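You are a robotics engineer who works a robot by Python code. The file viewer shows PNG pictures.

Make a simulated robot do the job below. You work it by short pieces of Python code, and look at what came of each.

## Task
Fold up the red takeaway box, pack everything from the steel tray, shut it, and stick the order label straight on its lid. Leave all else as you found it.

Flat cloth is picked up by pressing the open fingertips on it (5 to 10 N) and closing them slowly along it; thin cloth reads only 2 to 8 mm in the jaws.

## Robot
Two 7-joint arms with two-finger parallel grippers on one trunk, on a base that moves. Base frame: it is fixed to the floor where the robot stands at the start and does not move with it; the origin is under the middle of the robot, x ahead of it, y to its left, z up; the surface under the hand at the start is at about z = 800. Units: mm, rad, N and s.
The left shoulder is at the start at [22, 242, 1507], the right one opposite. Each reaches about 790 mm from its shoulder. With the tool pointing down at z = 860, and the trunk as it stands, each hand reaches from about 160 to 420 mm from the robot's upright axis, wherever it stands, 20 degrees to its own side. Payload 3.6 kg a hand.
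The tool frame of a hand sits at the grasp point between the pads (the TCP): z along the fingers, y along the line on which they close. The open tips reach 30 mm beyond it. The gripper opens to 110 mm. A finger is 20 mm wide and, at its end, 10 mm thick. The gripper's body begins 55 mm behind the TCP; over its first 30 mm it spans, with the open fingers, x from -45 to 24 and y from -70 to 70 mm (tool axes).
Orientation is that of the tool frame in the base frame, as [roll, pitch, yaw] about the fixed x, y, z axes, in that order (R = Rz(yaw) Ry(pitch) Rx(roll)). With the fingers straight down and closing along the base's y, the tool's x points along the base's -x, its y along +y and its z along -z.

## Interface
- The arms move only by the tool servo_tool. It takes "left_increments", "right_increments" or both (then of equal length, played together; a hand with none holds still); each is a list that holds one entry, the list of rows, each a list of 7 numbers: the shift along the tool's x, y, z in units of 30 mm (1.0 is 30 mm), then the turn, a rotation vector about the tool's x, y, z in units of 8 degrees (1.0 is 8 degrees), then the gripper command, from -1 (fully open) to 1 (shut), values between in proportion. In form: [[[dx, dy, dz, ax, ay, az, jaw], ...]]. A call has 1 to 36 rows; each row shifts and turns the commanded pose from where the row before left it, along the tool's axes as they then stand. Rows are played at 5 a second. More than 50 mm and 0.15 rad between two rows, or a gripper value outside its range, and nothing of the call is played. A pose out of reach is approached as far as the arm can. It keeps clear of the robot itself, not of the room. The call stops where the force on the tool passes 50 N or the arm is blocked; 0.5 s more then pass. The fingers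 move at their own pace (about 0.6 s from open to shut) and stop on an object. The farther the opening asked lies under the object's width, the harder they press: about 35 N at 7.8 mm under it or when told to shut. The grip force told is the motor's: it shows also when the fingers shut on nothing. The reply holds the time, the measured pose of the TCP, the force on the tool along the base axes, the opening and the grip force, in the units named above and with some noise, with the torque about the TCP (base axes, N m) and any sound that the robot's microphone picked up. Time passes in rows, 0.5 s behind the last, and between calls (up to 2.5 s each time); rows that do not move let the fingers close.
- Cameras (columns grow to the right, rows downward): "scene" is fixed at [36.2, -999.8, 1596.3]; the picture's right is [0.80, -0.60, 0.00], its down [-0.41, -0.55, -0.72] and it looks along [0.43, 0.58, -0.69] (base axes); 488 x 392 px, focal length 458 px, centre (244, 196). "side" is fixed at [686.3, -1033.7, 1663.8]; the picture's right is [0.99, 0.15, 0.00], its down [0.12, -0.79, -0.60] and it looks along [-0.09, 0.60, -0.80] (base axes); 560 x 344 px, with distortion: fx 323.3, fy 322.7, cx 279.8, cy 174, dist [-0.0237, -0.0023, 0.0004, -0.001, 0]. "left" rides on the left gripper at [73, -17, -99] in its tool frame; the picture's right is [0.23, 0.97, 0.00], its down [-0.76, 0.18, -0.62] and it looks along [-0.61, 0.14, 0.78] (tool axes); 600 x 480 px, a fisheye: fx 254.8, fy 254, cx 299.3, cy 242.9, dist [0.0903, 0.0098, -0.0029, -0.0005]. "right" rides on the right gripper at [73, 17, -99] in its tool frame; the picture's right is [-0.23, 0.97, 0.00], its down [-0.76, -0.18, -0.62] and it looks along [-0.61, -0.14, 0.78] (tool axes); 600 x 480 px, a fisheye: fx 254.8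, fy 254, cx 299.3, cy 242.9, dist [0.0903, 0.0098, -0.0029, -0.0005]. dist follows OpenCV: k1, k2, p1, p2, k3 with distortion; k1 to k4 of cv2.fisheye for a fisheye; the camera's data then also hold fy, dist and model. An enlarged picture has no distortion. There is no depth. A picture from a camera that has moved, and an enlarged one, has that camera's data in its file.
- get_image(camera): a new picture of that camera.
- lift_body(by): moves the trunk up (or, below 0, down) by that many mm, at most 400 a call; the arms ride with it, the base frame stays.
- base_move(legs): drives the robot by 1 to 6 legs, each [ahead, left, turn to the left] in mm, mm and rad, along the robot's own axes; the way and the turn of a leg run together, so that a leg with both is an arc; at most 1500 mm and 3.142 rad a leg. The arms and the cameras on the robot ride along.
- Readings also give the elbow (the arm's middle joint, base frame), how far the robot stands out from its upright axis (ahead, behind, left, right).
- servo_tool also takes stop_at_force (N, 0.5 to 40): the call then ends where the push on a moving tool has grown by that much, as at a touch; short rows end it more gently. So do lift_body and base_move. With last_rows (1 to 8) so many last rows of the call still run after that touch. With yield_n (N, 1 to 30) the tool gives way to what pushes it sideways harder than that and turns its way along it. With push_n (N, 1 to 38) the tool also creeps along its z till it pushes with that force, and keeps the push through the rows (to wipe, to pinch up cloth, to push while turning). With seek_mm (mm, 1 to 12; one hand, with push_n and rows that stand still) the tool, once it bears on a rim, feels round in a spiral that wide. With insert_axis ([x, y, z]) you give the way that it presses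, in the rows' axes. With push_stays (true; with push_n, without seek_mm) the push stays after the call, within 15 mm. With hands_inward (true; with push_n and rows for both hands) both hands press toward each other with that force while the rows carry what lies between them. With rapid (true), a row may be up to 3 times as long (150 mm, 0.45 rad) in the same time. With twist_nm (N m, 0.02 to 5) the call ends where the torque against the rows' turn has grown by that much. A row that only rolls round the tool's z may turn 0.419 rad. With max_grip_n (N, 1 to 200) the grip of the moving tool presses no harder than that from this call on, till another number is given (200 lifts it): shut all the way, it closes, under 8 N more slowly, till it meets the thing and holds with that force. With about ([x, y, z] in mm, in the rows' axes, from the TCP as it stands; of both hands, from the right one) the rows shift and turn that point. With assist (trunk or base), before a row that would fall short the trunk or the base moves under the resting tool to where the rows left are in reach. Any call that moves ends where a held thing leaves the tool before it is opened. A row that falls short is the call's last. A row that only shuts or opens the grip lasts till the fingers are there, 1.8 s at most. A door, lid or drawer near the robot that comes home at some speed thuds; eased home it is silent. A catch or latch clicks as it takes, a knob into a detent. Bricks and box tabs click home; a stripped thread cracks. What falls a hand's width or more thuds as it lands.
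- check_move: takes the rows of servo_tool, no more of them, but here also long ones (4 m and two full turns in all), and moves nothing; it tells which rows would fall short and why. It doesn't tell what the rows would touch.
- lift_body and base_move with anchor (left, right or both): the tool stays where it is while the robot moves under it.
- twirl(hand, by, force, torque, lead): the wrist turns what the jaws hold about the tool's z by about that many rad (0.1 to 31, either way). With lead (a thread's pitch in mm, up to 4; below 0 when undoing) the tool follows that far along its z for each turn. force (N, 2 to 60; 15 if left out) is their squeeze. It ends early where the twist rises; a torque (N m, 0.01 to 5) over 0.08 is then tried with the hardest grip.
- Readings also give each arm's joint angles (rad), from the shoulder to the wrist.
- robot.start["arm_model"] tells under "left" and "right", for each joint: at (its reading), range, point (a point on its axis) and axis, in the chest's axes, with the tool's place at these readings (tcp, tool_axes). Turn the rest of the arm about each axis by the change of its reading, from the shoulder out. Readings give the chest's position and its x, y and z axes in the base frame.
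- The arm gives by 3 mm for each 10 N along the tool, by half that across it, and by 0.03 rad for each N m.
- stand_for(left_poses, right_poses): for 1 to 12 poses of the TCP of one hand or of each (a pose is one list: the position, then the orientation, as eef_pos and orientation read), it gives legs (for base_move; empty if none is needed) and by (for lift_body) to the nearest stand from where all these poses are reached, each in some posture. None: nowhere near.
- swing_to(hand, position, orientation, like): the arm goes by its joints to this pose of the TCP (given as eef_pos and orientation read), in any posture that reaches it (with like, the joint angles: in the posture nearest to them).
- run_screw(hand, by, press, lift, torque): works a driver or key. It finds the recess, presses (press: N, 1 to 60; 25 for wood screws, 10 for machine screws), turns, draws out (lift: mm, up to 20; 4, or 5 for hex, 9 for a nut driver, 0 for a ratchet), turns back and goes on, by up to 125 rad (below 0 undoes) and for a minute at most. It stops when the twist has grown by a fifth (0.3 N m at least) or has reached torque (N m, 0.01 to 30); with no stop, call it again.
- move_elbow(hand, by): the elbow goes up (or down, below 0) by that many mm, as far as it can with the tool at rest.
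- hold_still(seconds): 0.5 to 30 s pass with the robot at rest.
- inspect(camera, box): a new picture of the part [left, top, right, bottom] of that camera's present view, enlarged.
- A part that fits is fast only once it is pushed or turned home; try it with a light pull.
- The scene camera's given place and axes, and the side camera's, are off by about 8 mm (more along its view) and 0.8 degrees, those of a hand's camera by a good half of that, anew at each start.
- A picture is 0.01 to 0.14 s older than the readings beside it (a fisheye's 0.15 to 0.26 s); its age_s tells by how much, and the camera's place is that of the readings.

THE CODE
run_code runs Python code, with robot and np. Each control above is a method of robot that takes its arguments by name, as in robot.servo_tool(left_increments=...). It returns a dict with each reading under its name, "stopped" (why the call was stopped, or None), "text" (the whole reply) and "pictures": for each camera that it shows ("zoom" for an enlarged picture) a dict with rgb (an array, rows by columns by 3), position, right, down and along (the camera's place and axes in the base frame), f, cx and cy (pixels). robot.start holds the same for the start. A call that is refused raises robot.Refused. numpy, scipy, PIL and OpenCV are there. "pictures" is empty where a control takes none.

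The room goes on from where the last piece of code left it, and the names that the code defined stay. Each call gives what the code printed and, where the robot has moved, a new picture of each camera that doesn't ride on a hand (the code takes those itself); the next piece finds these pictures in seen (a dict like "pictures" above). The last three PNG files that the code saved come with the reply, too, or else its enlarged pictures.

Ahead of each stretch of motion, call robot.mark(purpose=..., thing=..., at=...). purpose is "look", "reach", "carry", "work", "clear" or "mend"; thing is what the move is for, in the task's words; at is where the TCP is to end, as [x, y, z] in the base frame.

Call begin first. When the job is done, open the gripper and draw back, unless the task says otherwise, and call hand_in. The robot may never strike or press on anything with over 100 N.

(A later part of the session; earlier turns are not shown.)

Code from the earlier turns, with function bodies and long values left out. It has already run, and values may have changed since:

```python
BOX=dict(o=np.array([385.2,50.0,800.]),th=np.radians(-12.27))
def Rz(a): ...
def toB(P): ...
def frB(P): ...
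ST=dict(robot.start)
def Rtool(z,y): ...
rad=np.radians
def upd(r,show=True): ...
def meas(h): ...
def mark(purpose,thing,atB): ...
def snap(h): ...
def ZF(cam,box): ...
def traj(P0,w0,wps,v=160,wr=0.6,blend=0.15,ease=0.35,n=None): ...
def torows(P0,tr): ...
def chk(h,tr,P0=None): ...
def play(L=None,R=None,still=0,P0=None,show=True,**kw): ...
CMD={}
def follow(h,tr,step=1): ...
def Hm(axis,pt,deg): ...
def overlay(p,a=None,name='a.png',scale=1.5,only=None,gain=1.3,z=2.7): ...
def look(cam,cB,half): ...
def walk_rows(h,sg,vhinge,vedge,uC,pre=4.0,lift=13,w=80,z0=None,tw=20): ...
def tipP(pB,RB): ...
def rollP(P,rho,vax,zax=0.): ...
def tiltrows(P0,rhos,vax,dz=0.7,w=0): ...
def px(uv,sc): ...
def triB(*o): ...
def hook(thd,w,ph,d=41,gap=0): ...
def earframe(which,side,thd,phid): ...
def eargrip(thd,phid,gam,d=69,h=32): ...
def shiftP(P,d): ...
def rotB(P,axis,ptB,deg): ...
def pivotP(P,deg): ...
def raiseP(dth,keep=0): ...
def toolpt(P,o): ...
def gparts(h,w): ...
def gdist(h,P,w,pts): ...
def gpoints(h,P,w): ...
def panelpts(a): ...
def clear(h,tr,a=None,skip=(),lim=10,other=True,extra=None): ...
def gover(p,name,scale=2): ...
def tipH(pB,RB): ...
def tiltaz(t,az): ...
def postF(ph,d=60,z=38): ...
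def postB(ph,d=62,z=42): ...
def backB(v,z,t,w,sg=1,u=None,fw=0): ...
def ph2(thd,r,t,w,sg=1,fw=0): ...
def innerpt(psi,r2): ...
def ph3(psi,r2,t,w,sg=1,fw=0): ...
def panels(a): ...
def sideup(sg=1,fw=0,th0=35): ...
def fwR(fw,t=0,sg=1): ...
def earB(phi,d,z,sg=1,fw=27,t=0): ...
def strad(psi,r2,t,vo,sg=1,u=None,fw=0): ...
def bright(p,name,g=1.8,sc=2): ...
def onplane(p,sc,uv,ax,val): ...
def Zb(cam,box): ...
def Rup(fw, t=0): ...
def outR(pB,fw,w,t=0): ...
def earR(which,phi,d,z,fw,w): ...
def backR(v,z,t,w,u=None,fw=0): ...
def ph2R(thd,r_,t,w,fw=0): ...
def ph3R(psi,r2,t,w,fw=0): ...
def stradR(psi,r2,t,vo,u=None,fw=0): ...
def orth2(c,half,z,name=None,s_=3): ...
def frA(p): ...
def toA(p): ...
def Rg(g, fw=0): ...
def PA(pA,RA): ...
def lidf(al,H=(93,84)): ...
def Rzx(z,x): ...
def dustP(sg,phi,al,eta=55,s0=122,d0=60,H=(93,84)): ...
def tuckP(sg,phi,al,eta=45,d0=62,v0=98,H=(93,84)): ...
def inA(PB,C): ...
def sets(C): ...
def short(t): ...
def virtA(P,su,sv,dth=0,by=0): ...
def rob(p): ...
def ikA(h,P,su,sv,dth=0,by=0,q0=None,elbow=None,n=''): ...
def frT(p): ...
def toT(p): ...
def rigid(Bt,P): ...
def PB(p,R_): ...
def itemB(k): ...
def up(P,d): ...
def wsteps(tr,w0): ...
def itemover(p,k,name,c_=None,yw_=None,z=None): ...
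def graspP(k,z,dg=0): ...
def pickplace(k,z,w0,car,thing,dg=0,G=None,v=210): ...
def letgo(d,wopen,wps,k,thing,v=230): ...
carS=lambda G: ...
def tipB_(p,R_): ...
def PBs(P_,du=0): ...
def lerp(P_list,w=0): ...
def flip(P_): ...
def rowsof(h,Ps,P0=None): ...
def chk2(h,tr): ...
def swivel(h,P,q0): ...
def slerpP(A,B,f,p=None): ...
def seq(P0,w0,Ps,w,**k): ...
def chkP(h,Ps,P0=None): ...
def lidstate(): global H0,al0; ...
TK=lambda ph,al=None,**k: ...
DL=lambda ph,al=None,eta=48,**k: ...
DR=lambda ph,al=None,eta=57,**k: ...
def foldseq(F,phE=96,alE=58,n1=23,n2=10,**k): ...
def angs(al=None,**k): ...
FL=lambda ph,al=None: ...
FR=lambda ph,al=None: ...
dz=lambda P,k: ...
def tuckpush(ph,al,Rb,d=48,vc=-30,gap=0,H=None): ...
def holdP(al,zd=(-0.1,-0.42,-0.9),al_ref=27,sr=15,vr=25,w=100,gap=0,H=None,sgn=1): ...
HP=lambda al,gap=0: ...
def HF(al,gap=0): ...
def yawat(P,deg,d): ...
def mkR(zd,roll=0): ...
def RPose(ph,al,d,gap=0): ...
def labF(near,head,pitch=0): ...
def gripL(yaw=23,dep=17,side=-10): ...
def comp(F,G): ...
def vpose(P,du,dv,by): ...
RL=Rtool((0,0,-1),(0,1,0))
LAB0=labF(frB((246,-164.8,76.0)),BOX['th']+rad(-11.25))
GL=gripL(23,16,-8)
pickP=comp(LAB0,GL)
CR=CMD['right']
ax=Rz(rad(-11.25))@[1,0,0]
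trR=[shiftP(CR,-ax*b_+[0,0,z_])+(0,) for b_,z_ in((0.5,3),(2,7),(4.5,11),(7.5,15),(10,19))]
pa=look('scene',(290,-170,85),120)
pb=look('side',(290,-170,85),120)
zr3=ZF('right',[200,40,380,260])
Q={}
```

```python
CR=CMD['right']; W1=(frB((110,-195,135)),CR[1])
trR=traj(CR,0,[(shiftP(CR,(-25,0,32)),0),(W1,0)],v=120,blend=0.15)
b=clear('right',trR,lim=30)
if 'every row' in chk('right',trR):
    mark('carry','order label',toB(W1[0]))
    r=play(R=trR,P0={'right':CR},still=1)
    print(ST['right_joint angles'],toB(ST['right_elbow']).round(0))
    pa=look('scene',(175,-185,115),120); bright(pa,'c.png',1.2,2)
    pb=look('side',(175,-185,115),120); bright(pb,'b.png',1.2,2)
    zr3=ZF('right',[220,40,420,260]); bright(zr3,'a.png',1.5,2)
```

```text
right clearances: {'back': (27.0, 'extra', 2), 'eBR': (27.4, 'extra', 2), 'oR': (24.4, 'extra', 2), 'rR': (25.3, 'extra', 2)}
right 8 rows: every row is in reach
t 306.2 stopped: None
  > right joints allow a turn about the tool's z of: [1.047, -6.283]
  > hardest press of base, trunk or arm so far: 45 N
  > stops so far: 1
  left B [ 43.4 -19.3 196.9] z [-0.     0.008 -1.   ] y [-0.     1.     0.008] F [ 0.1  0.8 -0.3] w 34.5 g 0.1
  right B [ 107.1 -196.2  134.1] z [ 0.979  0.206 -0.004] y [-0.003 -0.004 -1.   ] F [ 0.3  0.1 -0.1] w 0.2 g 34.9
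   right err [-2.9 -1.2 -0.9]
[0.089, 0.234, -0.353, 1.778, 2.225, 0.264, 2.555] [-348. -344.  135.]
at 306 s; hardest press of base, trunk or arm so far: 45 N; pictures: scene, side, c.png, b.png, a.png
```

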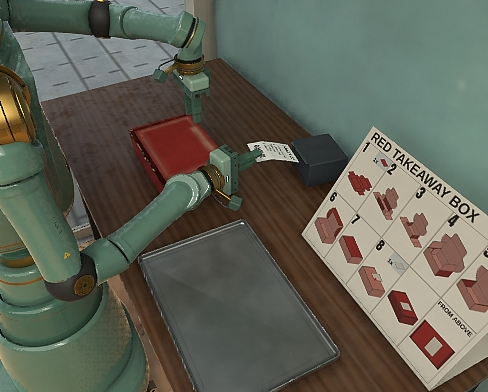

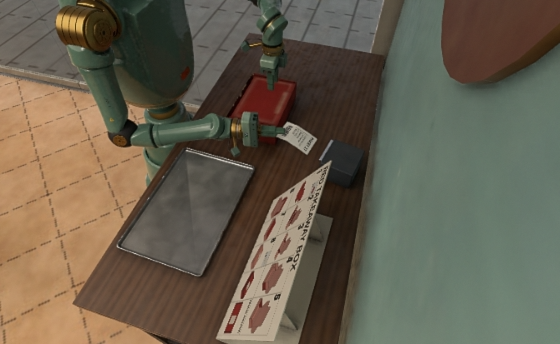

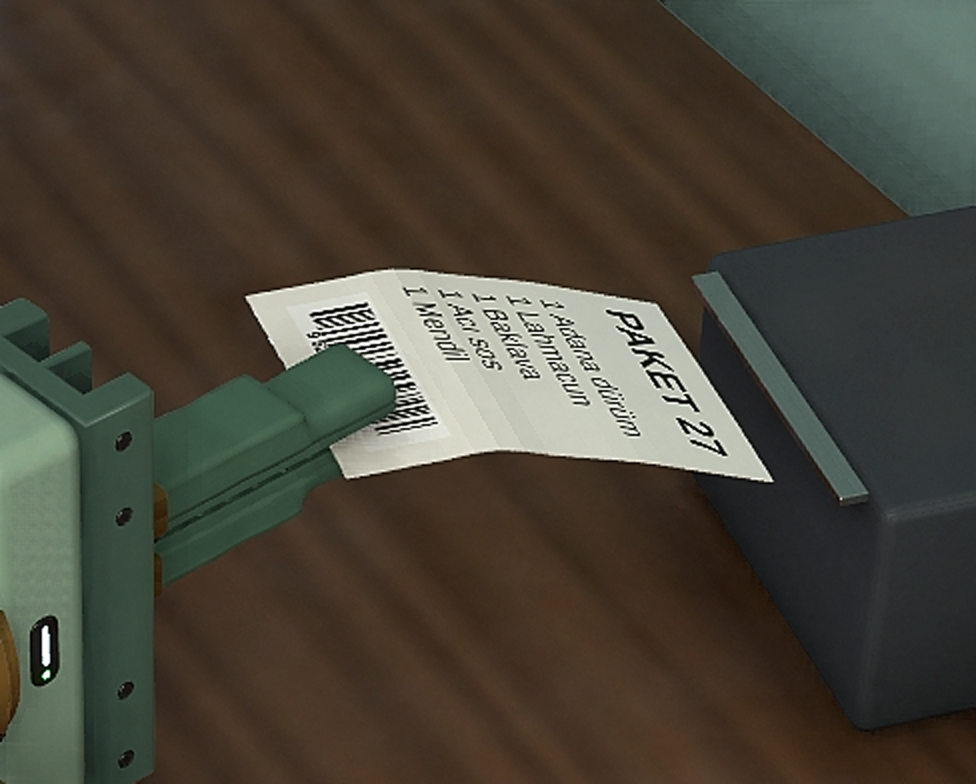

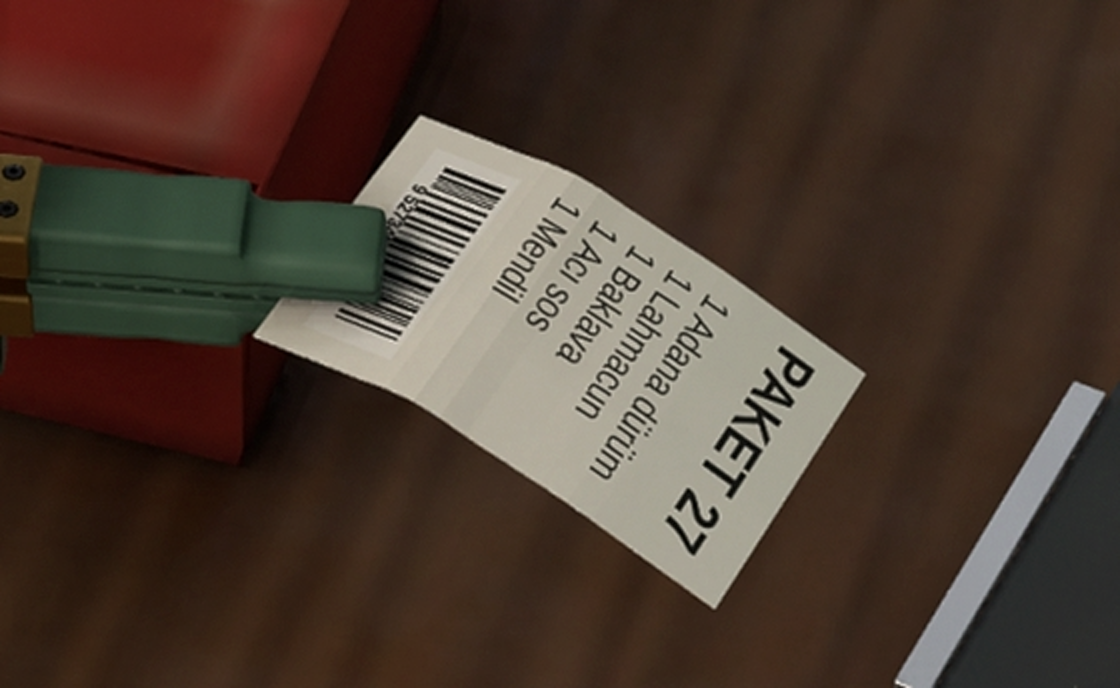

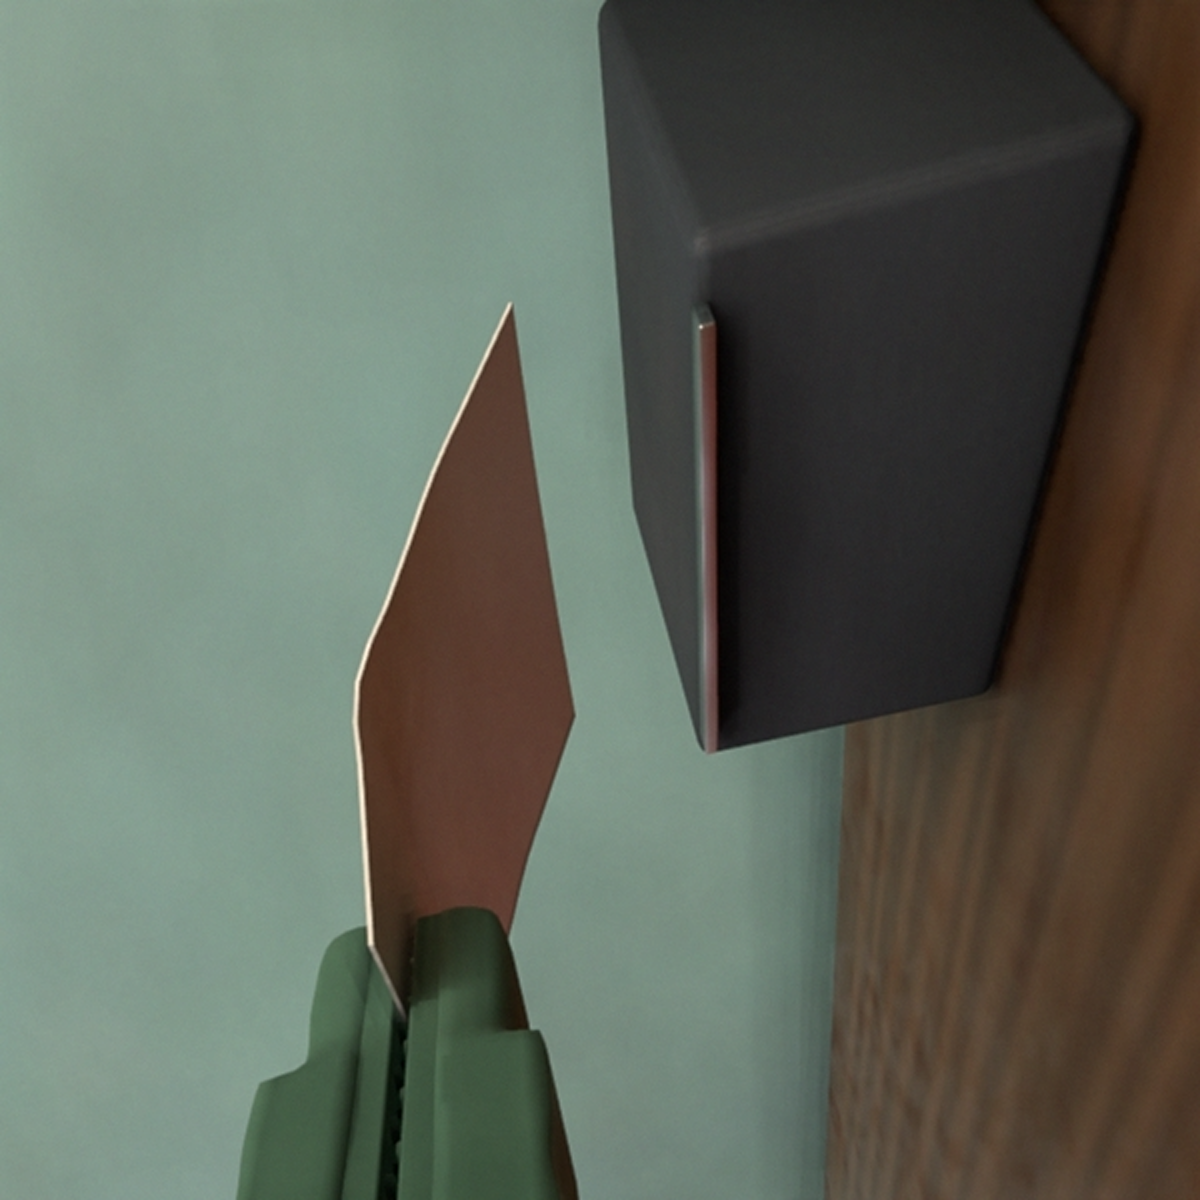

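```python
Q={}
for nm,a,b in(('NL',(245,297),(420,116)),('NR',(347,479),(253,338)),('FL',(657,303),(866,374)),('FR',(774,482),(717,609))):
    Q[nm],e_=triB((pa,2,a),(pb,2,b)); print(nm,Q[nm],e_)
print('near edge heading',np.degrees(np.arctan2(*(Q['NL']-Q['NR'])[[1,0]]))-90,'far',np.degrees(np.arctan2(*(Q['FL']-Q['FR'])[[1,0]]))-90)
for k in('L','R'): print(np.degrees(np.arctan2(*(Q['F'+k]-Q['N'+k])[[1,0]])).round(2))
# right camera
for nm,a in(('NR',(372,946)),('FR',(511,303)),('FL',(575,715))): print(nm,onplane(zr3,2,a,2,Q[nm][2]),triB((zr3,2,a),(pa,2,{'NR':(347,479),'FR':(774,482),'FL':(657,303)}[nm])))
Pm=meas('right'); QT={k:(frB(v)-Pm[0])@Pm[1] for k,v in Q.items()}; print(QT)
pa2=look('scene',(0,0,85),170); overlay(pa2,name='a.png',scale=2,gain=1.4,z=0,only=['lid'])
pb2=look('side',(0,0,85),200); overlay(pb2,name='b.png',scale=2,gain=1.4,z=0,only=['lid'])
zl=ZF('left',[150,0,520,260]); overlay(zl,name='c.png',scale=2,gain=1.5,z=0,only=['lid'])
```

```text
NL [ 129.8 -137.9  132.6] [0.2 0.2]
NR [ 115.4 -212.9  133.5] [0.2 0.2]
FL [ 236.9 -159.2  107.4] [0.2 0.2]
FR [ 222.6 -233.4  107.1] [0.2 0.3]
near edge heading -10.868525340168702 far -10.908437346640326
-11.25
-10.83
NR [ 107.3 -222.   133.5] (array([ 114.6, -215.4,  135.5]), array([0.4, 0.4]))
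FR [ 310.1 -214.6  107.1] (array([ 220.6, -236.8,  109.7]), array([0.3, 0.3]))
FL [ 299.5 -125.4  107.4] (array([ 235.6, -162.6,  109.5]), array([0.8, 0.8]))
{'NL': array([-52.346,   1.199,  34.199]), 'NR': array([18.079,  0.635,  4.648]), 'FL': array([ -9.506,  26.106, 134.716]), 'FR': array([ 60.153,  26.738, 105.433])}
at 306 s; hardest press of base, trunk or arm so far: 45 N; pictures: a.png, b.png, c.png
```

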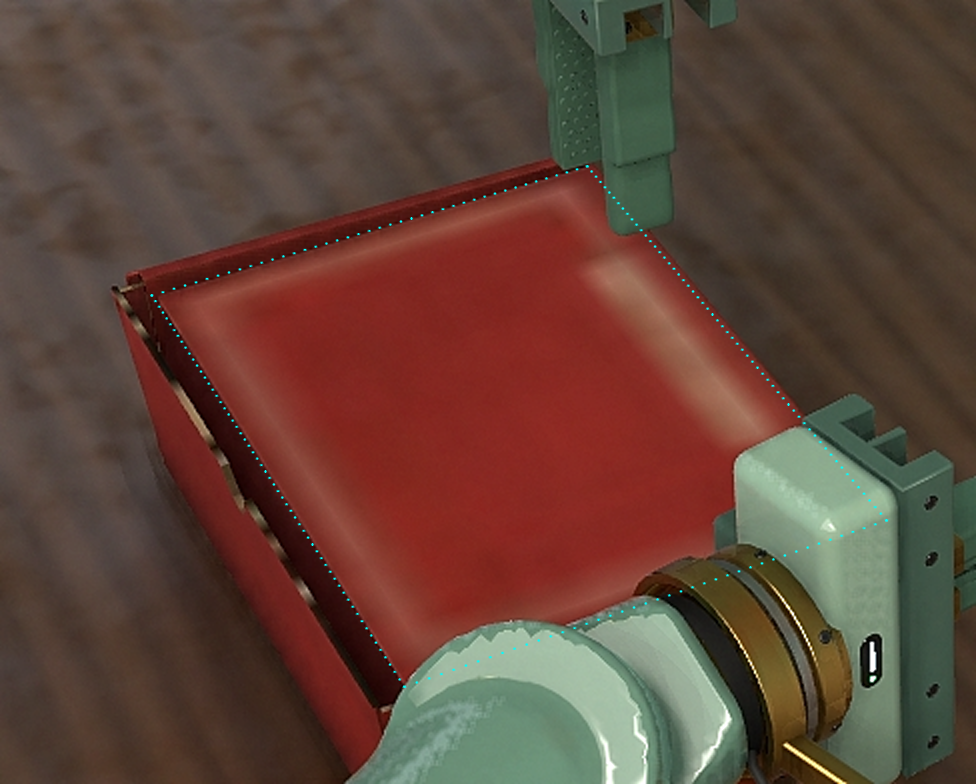

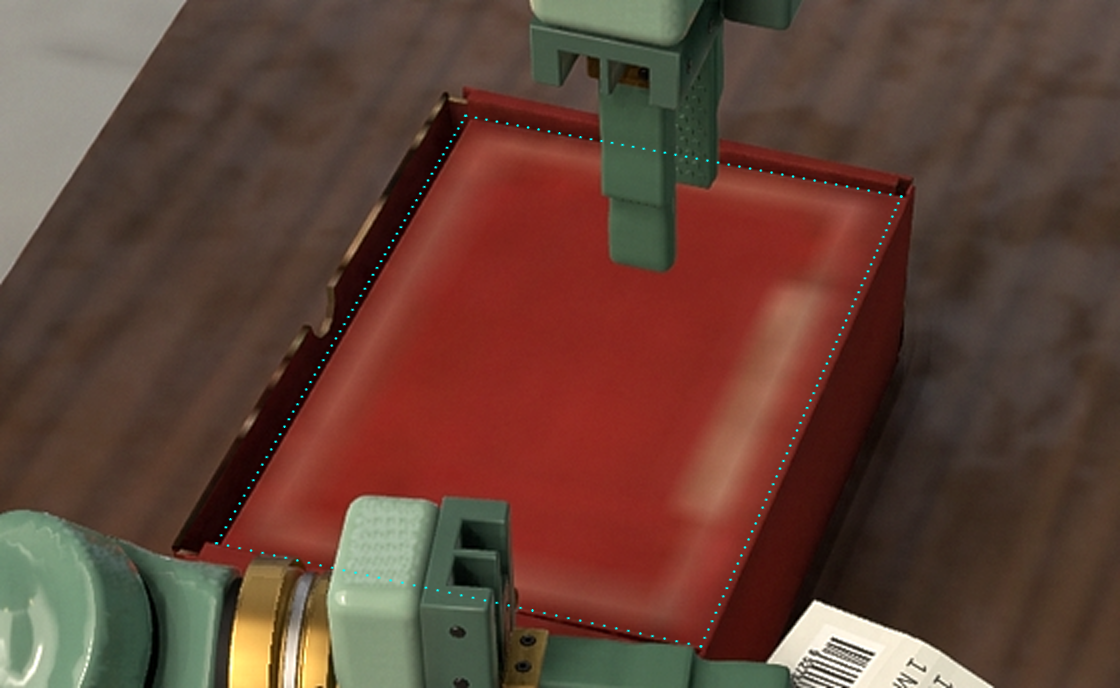

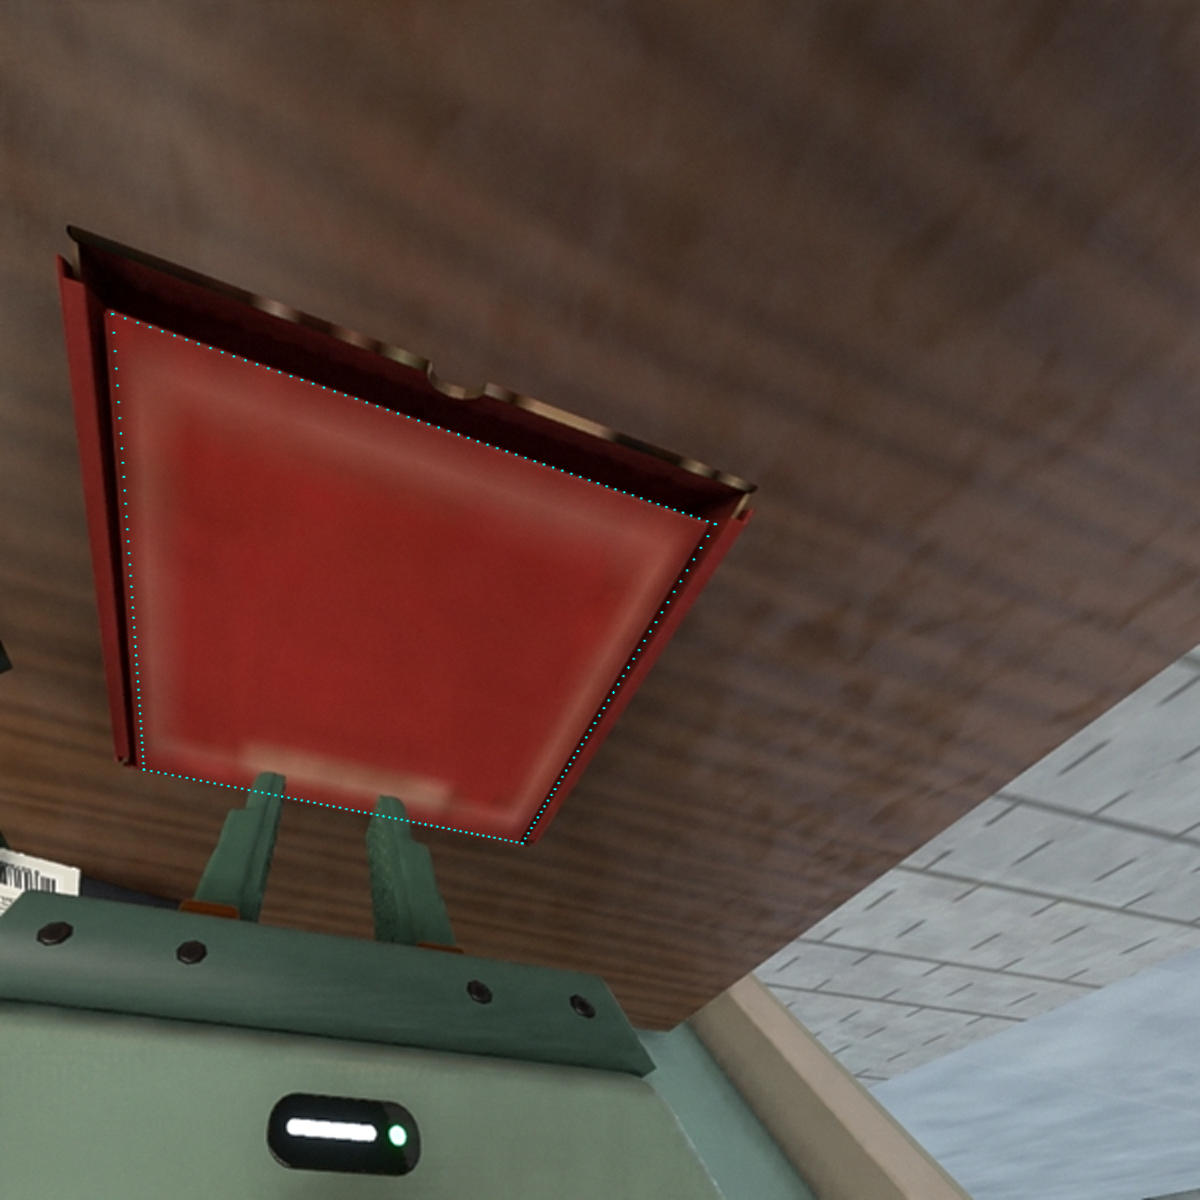

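```python
Pm=meas('right'); nearW=frB((Q['NL']+Q['NR'])/2+[0,-1,0]); nearW[2]=Pm[0][2]; Fm=labF(nearW,BOX['th']+rad(-10.95))
GL=(Fm[1].T@(Pm[0]-Fm[0]),Fm[1].T@Pm[1]); print(GL[0].round(1),GL[1].round(3))
# take out the small measured tilt of the tool
zz=GL[1][:,2].copy(); zz[2]=0; GL=(GL[0],Rtool(zz,(0,0,-1)))
UF=60.2; VL=-20.3
def labP(z,pitch,chord,dv=0,dh=0): return comp(labF(frB((UF-chord,VL+dv,z)),BOX['th']+rad(dh),pitch),GL)
hov=shiftP(labP(130,4,107.3),(2,1,0))
CR=CMD['right']
trR=traj(CR,0,[(slerpP(CR,hov,0.45,(-10,-170,152)),0),(slerpP(CR,hov,0.9,(-58,-80,148)),0),(hov,0,90)],v=140,blend=0.2)
b=clear('right',trR,lim=30)
follow('right',trR,3)
t1=chk('right',trR)
fin=labP(97.5,8,113); chk2('right',trR+lerp([hov,fin,shiftP(fin,(-18,-35,5)),shiftP(fin,(-30,-120,40))]))
if 'every row' in t1 and min([v[0] for v in b.values()]+[99])>8:
    mark('carry','order label onto the lid',toB(hov[0]))
    r=play(R=trR,P0={'right':CR},still=1)
    print(ST['right_joint angles'],toB(ST['right_elbow']).round(0))
    pa=look('scene',(0,-20,100),150); bright(pa,'c.png',1.2,2)
    pb=look('side',(0,-20,100),170); bright(pb,'b.png',1.2,2)
    zl=ZF('left',[150,0,520,260]); bright(zl,'a.png',1.3,2)
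```

```text
[-11.4 -22.3   0. ] [[ 0.388 -0.003  0.922]
 [-0.922 -0.004  0.388]
 [ 0.003 -1.    -0.004]]
right clearances: {'oR': (8.2, 'rail', 7.5), 'rR': (9.1, 'rail', 7), 'eFR': (9.0, 'rail', 9.5), 'iR': (10.7, 'rail', 7), 'front': (6.9, 'rail', 9.5), 'lid': (16.7, 'rail', 7.5), 'tuck': (17.8, 'rail', 7.5), 'dR': (20.1, 'rail', 7)}
1 [ 0.08  0.23 -0.36  1.79  2.22  0.26  2.56] 0.0 elb [-351. -342.  133.] wr [ -83. -233.  136.]
4 [-0.1   0.31 -0.41  2.02  2.22  0.34  2.51] 0.0 elb [-406. -364.  139.] wr [-151. -227.  150.]
7 [-0.24  0.28 -0.49  2.15  2.16  0.37  2.44] 0.0 elb [-448. -356.  145.] wr [-206. -198.  158.]
10 [-0.27  0.17 -0.61  2.12  2.07  0.37  2.38] 0.0 elb [-464. -317.  142.] wr [-231. -146.  155.]
13 [-0.28  0.06 -0.63  2.03  2.01  0.31  2.4 ] 0.0 elb [-466. -285.  140.] wr [-231. -115.  143.]
right 13 rows: every row is in reach
    right ok
at 306 s; hardest press of base, trunk or arm so far: 45 N; pictures: scene, side
```

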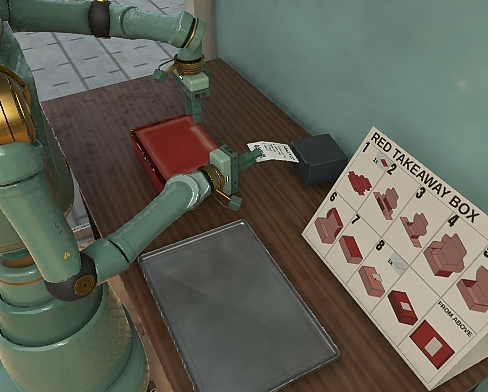

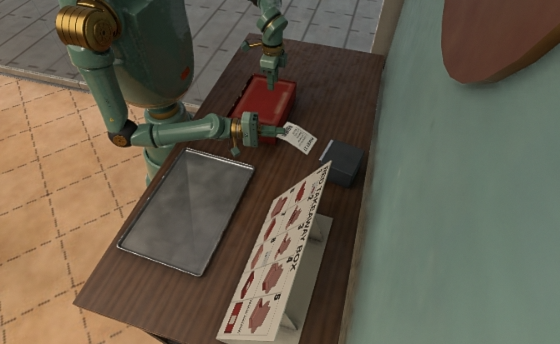

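```python
trR=traj(CR,0,[(slerpP(CR,hov,0.5,(-32,-185,156)),0),(slerpP(CR,hov,0.9,(-66,-90,153)),0),(hov,0,90)],v=150,blend=0.2)
b=clear('right',trR,lim=30); clear('right',[fin+(0,)],lim=30)
t1=chk('right',trR)
chk2('right',trR+lerp([hov,fin,shiftP(fin,(-18,-35,5)),shiftP(fin,(-30,-120,40))]))
if 'every row' in t1 and min([v[0] for v in b.values()]+[99])>8:
    mark('carry','order label onto the lid',toB(hov[0]))
    r=play(R=trR,P0={'right':CR},still=1)
    print(ST['right_joint angles'],toB(ST['right_elbow']).round(0))
    pa=look('scene',(0,-20,100),150); bright(pa,'c.png',1.2,2)
    pb=look('side',(0,-20,100),170); bright(pb,'b.png',1.2,2)
    zl=ZF('left',[150,0,520,260]); bright(zl,'a.png',1.3,2)
```

```text
right clearances: {'front': (8.1, 'rail', 13), 'eFR': (17.3, 'rail', 9.5), 'oR': (19.3, 'rail', 9.5), 'rR': (23.4, 'rail', 9.5), 'iR': (23.4, 'rail', 9.5), 'lid': (18.5, 'rail', 13), 'tuck': (18.5, 'rail', 13)}
right clearances: {'front': (3.3, 'fin+', 1), 'lid': (1.2, 'fin+', 1), 'tuck': (4.6, 'fin+', 1)}
right 13 rows: every row is in reach
    right ok
t 309.1 stopped: None
  > right joints allow a turn about the tool's z of: [0.873, -5.76]
  > hardest press of base, trunk or arm so far: 45 N
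  > stops so far: 1
  left B [ 43.4 -19.2 196.9] z [-0.     0.008 -1.   ] y [-0.     1.     0.008] F [0.6 0.3 0.3] w 34.5 g 0.1
  right B [-58.1 -42.  128.2] z [ 0.92   0.387 -0.061] y [-0.066 -0.001 -0.998] F [ 0.6 -0.4  0.2] w 0.2 g 34.8
   right err [-1.6 -0.3 -2.6]
[-0.283, 0.065, -0.632, 2.032, 1.981, 0.311, 2.421] [-468. -284.  139.]
at 309 s; hardest press of base, trunk or arm so far: 45 N; pictures: scene, side, c.png, b.png, a.png
```

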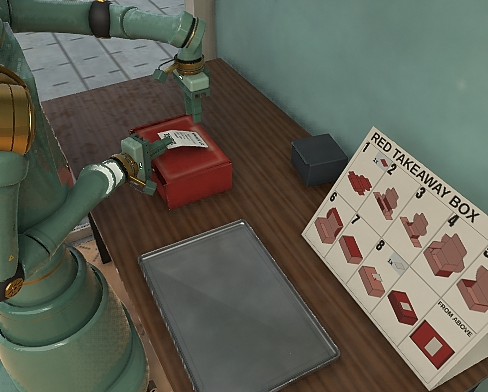

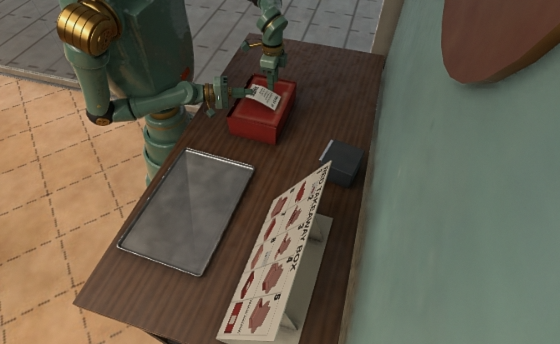

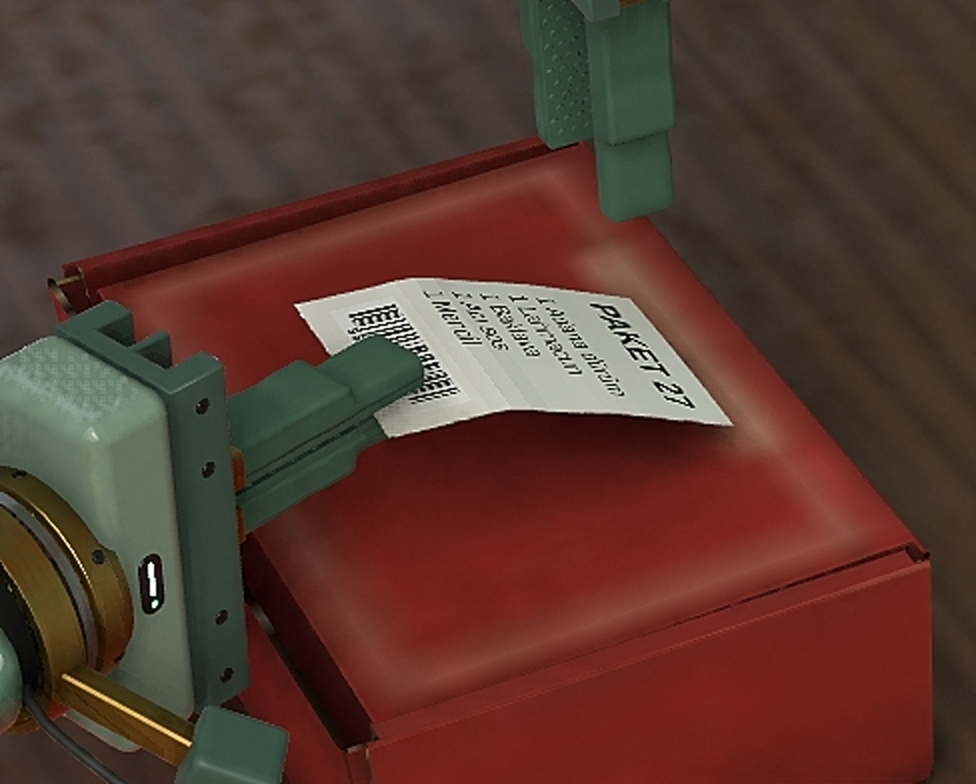

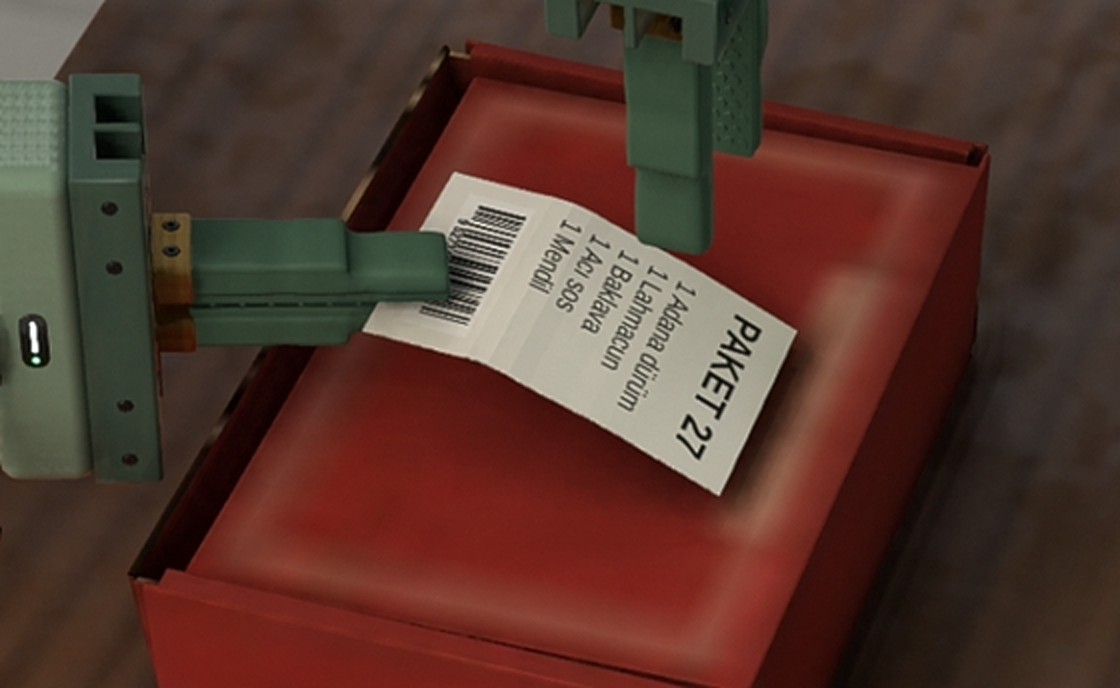

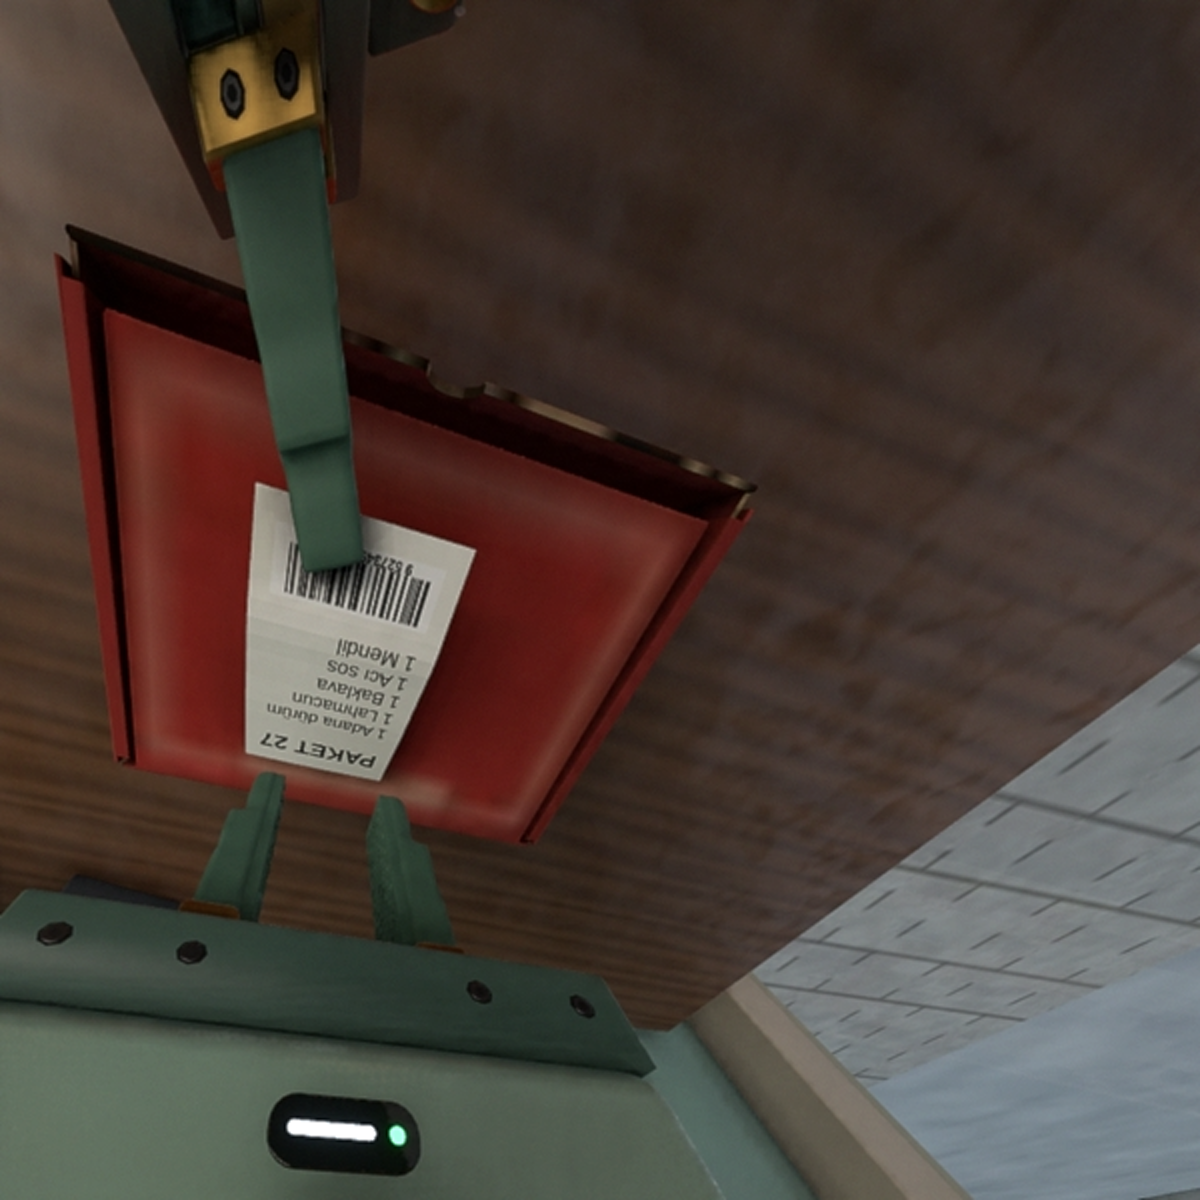

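```python
Q={}
for nm,a,b,c_ in(('NL',(294,304),(455,171),(476,549)),('NR',(389,438),(363,331),(256,483)),('FL',(630,298),(798,331),(381,780)),('FR',(734,427),(720,495),(246,752))):
    Q[nm],e_=triB((pa,2,a),(pb,2,b),(zl,2,c_)); print(nm,Q[nm],e_,triB((pa,2,a),(pb,2,b))[0])
hd=lambda a,b: round(float(np.degrees(np.arctan2(*(np.array(b)-np.array(a))[[1,0]]))),2)
print('label: sides',hd(Q['NL'],Q['FL']),hd(Q['NR'],Q['FR']),'ends',hd(Q['NR'],Q['NL'])-90,hd(Q['FR'],Q['FL'])-90)
ZL={k:onplane(zl,2,v,2,Q[k][2]) for k,v in(('NL',(476,549)),('NR',(256,483)),('FL',(381,780)),('FR',(246,752)))}
print(ZL,hd(ZL['NL'],ZL['FL']),hd(ZL['NR'],ZL['FR']),hd(ZL['NR'],ZL['NL'])-90)
Ld={k:onplane(zl,2,v,2,z_) for k,v,z_ in(('NL',(708,521),82.3),('NR',(104,308),82.3),('FL',(522,842),85.6),('FR',(136,767),85.6))}
print(Ld,hd(Ld['NL'],Ld['FL']),hd(Ld['NR'],Ld['FR']),hd(Ld['NR'],Ld['NL'])-90,hd(Ld['FR'],Ld['FL'])-90)
print('lid FR corner',triB((pa,2,(374,722)),(pb,2,(190,573)),(zl,2,(104,308))),'lid FL',triB((pb,2,(477,77)),(zl,2,(708,521))))
```

```text
NL [-46.5  14.4 130.1] [0.7 2.2 1.9] [-46.   19.6 126.9]
NR [-46.4 -61.6 130.5] [0.8 1.9 1.5] [-46.1 -57.2 127.1]
FL [60.7 15.2 96.5] [0.8 1.7 2. ] [61.4 19.1 94.3]
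FR [ 60.3 -61.6  97. ] [0.5 2.  1.8] [ 61.2 -57.3  94.1]
label: sides 0.43 0.0 ends 0.0799999999999983 -0.29999999999999716
{'NL': array([-47.8,  13. , 130.1]), 'NR': array([-47.5, -62.6, 130.5]), 'FL': array([59.1, 13.5, 96.5]), 'FR': array([ 58.9, -62.9,  97. ])} 0.27 -0.16 0.23000000000000398
{'NL': array([-81.7, 118.8,  82.3]), 'NR': array([ -82.3, -124.7,   82.3]), 'FL': array([ 87.4, 122. ,  85.6]), 'FR': array([  87.5, -126.3,   85.6])} 1.08 -0.54 -0.14000000000000057 0.01999999999999602
lid FR corner (array([ -80.4, -123. ,   83.5]), array([1.1, 2.6, 1.9])) lid FL (array([-80.4, 121. ,  81.2]), array([2., 2.]))
at 309 s; hardest press of base, trunk or arm so far: 45 N; pictures: none, as the robot has not moved
```

```python
CR=CMD['right']; off=(2.2,3.3,0)
P1=shiftP(labP(121,4.5,107.3),off); P2=shiftP(labP(110,6,110.7),off); fin=shiftP(labP(98.5,8,112.6),off)
trR=traj(CR,0,[(P1,0),(P2,0),(fin,0)],v=30,blend=0.1,ease=0.35); n=len(trR)
LP=lambda u,zt: PB((u,-20.5,zt+30),RL)
trL=traj(CMD['left'],34,[(LP(40,94),34)],v=60,ease=0.35,n=n)
print(n); clear('right',trR[-1:],lim=20)
if 'every row' in chk('right',trR) and 'every row' in chk('left',trL):
    mark('carry','order label onto the lid',toB(fin[0]))
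    r=play(L=trL,R=trR,P0=dict(CMD))
    pa=look('scene',(0,-20,90),120); bright(pa,'c.png',1.2,2)
    pb=look('side',(0,-20,90),140); bright(pb,'b.png',1.2,2)
    pr=snap('right'); bright(pr,'a.png',1.3,2)
```

```text
8
right clearances: {'front': (4.7, 'fin+', 1), 'lid': (2.4, 'tip+', 1), 'tuck': (6.0, 'fin+', 1)}
right 8 rows: every row is in reach
left 8 rows: every row is in reach
t 311.1 stopped: None
  > left joints allow a turn about the tool's z of: [4.887, -1.222]
  > right joints allow a turn about the tool's z of: [0.698, -5.76]
  > hardest press of base, trunk or arm so far: 45 N
  > stops so far: 1
  left B [ 39.5 -20.3 123.7] z [-0.005  0.002 -1.   ] y [-0.001  1.     0.002] F [-0.4  0.6  0.5] w 34.5 g 0.1
  right B [-63.7 -38.3  98.6] z [ 0.913  0.386 -0.13 ] y [-0.139 -0.003 -0.99 ] F [ 1.6 -0.5  0. ] w 0.2 g 35.3
   left err [-0.5  0.2 -0.3]
   right err [-2.2  1.  -1.5]
at 311 s; hardest press of base, trunk or arm so far: 45 N; pictures: scene, side, c.png, b.png, a.png
```

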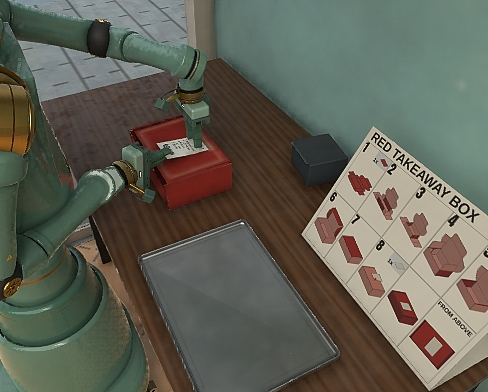

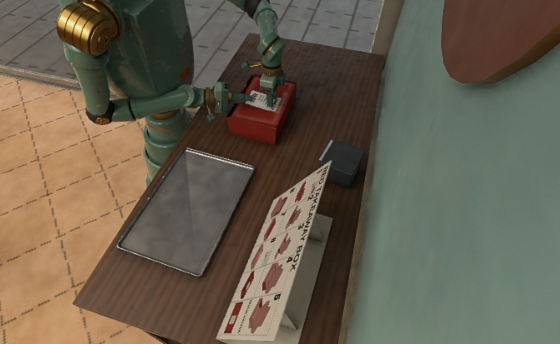

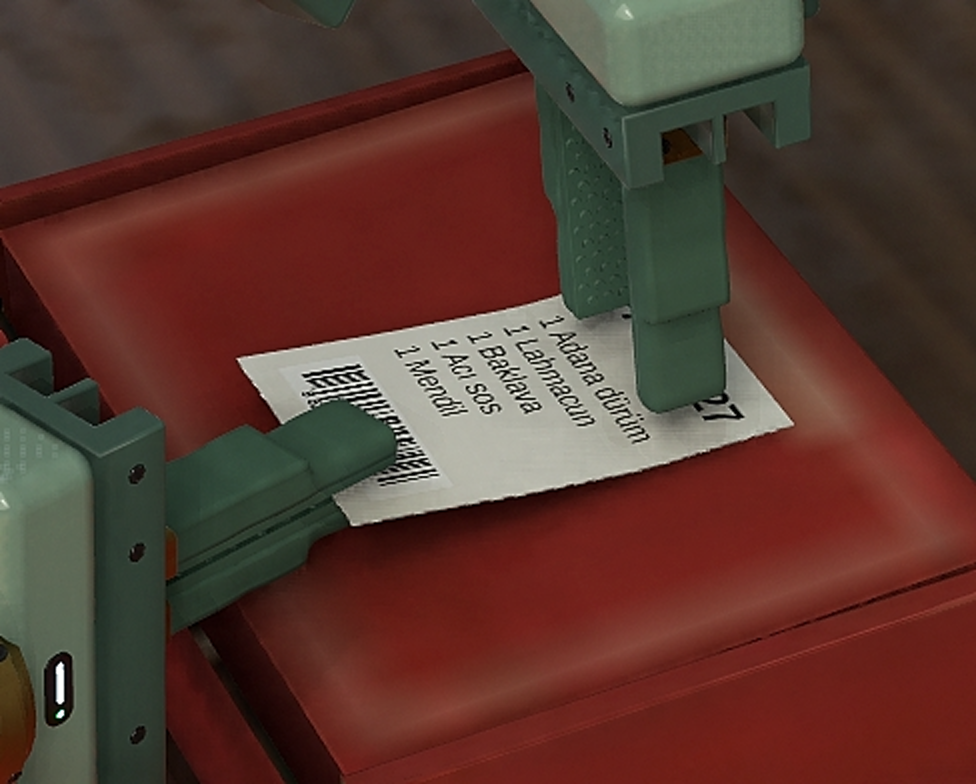

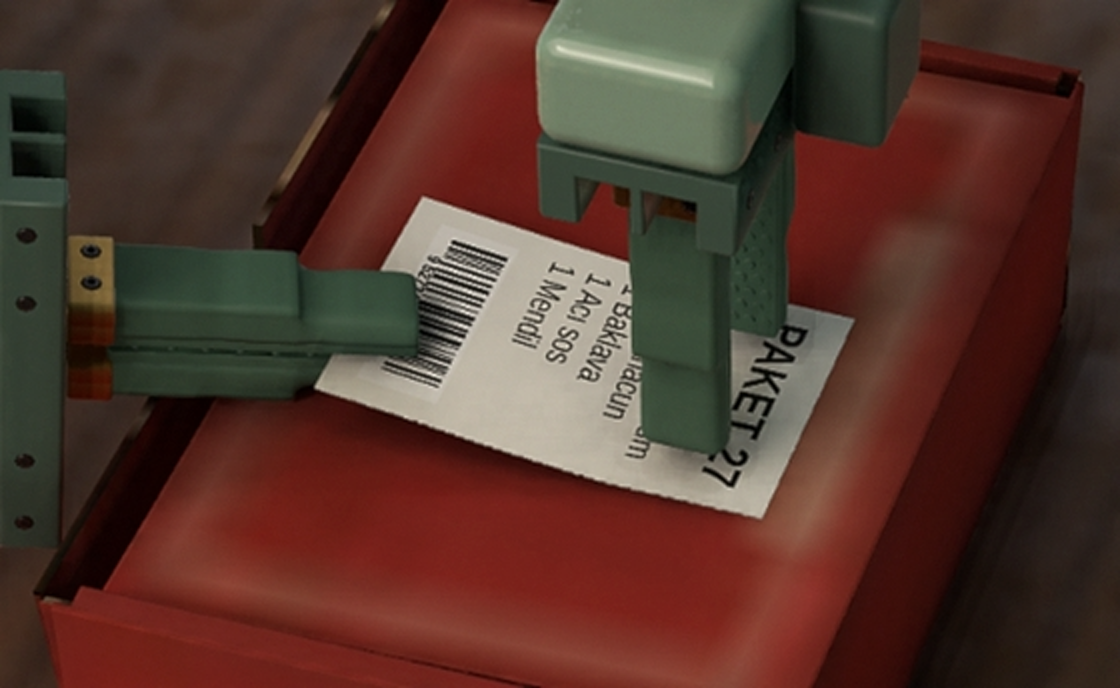

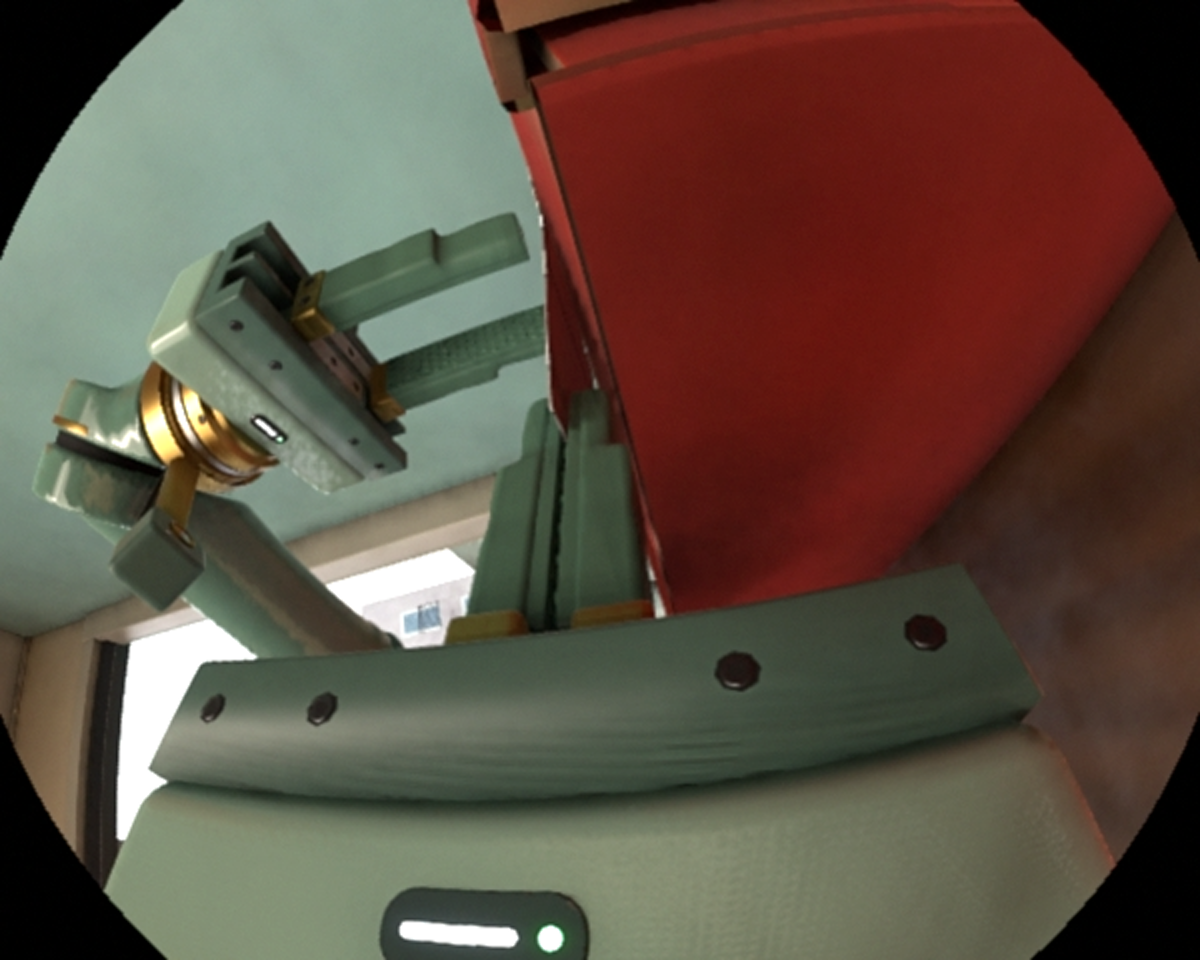

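```python
Q={k:triB((pa,2,a),(pb,2,b))[0] for k,a,b in(('NL',(236,357),(422,196)),('NR',(352,527),(314,388)),('FR',(795,426),(761,519)))}
Q['FL']=onplane(pb,2,(855,319),2,Q['FR'][2]); print(Q)
h1=[hd(Q['NL'],Q['FL']),hd(Q['NR'],Q['FR']),hd(Q['NR'],Q['NL'])-90,hd(Q['FR'],Q['FL'])-90]; print(h1)
if abs(np.mean(h1))<1.5:
    mark('work','press the order label onto the lid',(40,-20.5,115))
    rows=torows(CMD['left'],[LP(40,90)+(34,),LP(40,87.5)+(34,)]+[LP(40,87.5)+(34,)]*3)
    r=upd(robot.servo_tool(left_increments=[rows],push_n=10,push_stays=True))
    pa=look('scene',(0,-20,90),120); bright(pa,'c.png',1.2,2)
```

```text
{'NL': array([-51.4,  22. ,  95.7]), 'NR': array([-51.4, -53.8,  95.5]), 'FR': array([ 61.8, -54.4,  85.2]), 'FL': array([61.6, 22.3, 85.2])}
[0.15, -0.3, 0.0, 0.15000000000000568]
t 312.3 stopped: None
  > left_mean force: [-0.61, 1.21, 11.94]
  > left_still pressing with: 10
  > right_mean force: [3.21, -1.24, -1.02]
  > left joints allow a turn about the tool's z of: [4.887, -1.222]
  > hardest press of base, trunk or arm so far: 45 N
  > stops so far: 1
  left B [ 40.8 -21.1 114. ] z [ 0.001  0.001 -1.   ] y [-0.003  1.     0.001] F [-1.5  0.8 10.7] w 34.4 g 0.1
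  right B [-63.7 -38.2  98.5] z [ 0.913  0.386 -0.13 ] y [-0.139 -0.003 -0.99 ] F [ 3.4 -1.1 -0.9] w 0.2 g 35.5
at 312 s; hardest press of base, trunk or arm so far: 45 N; pictures: scene, side, c.png
```

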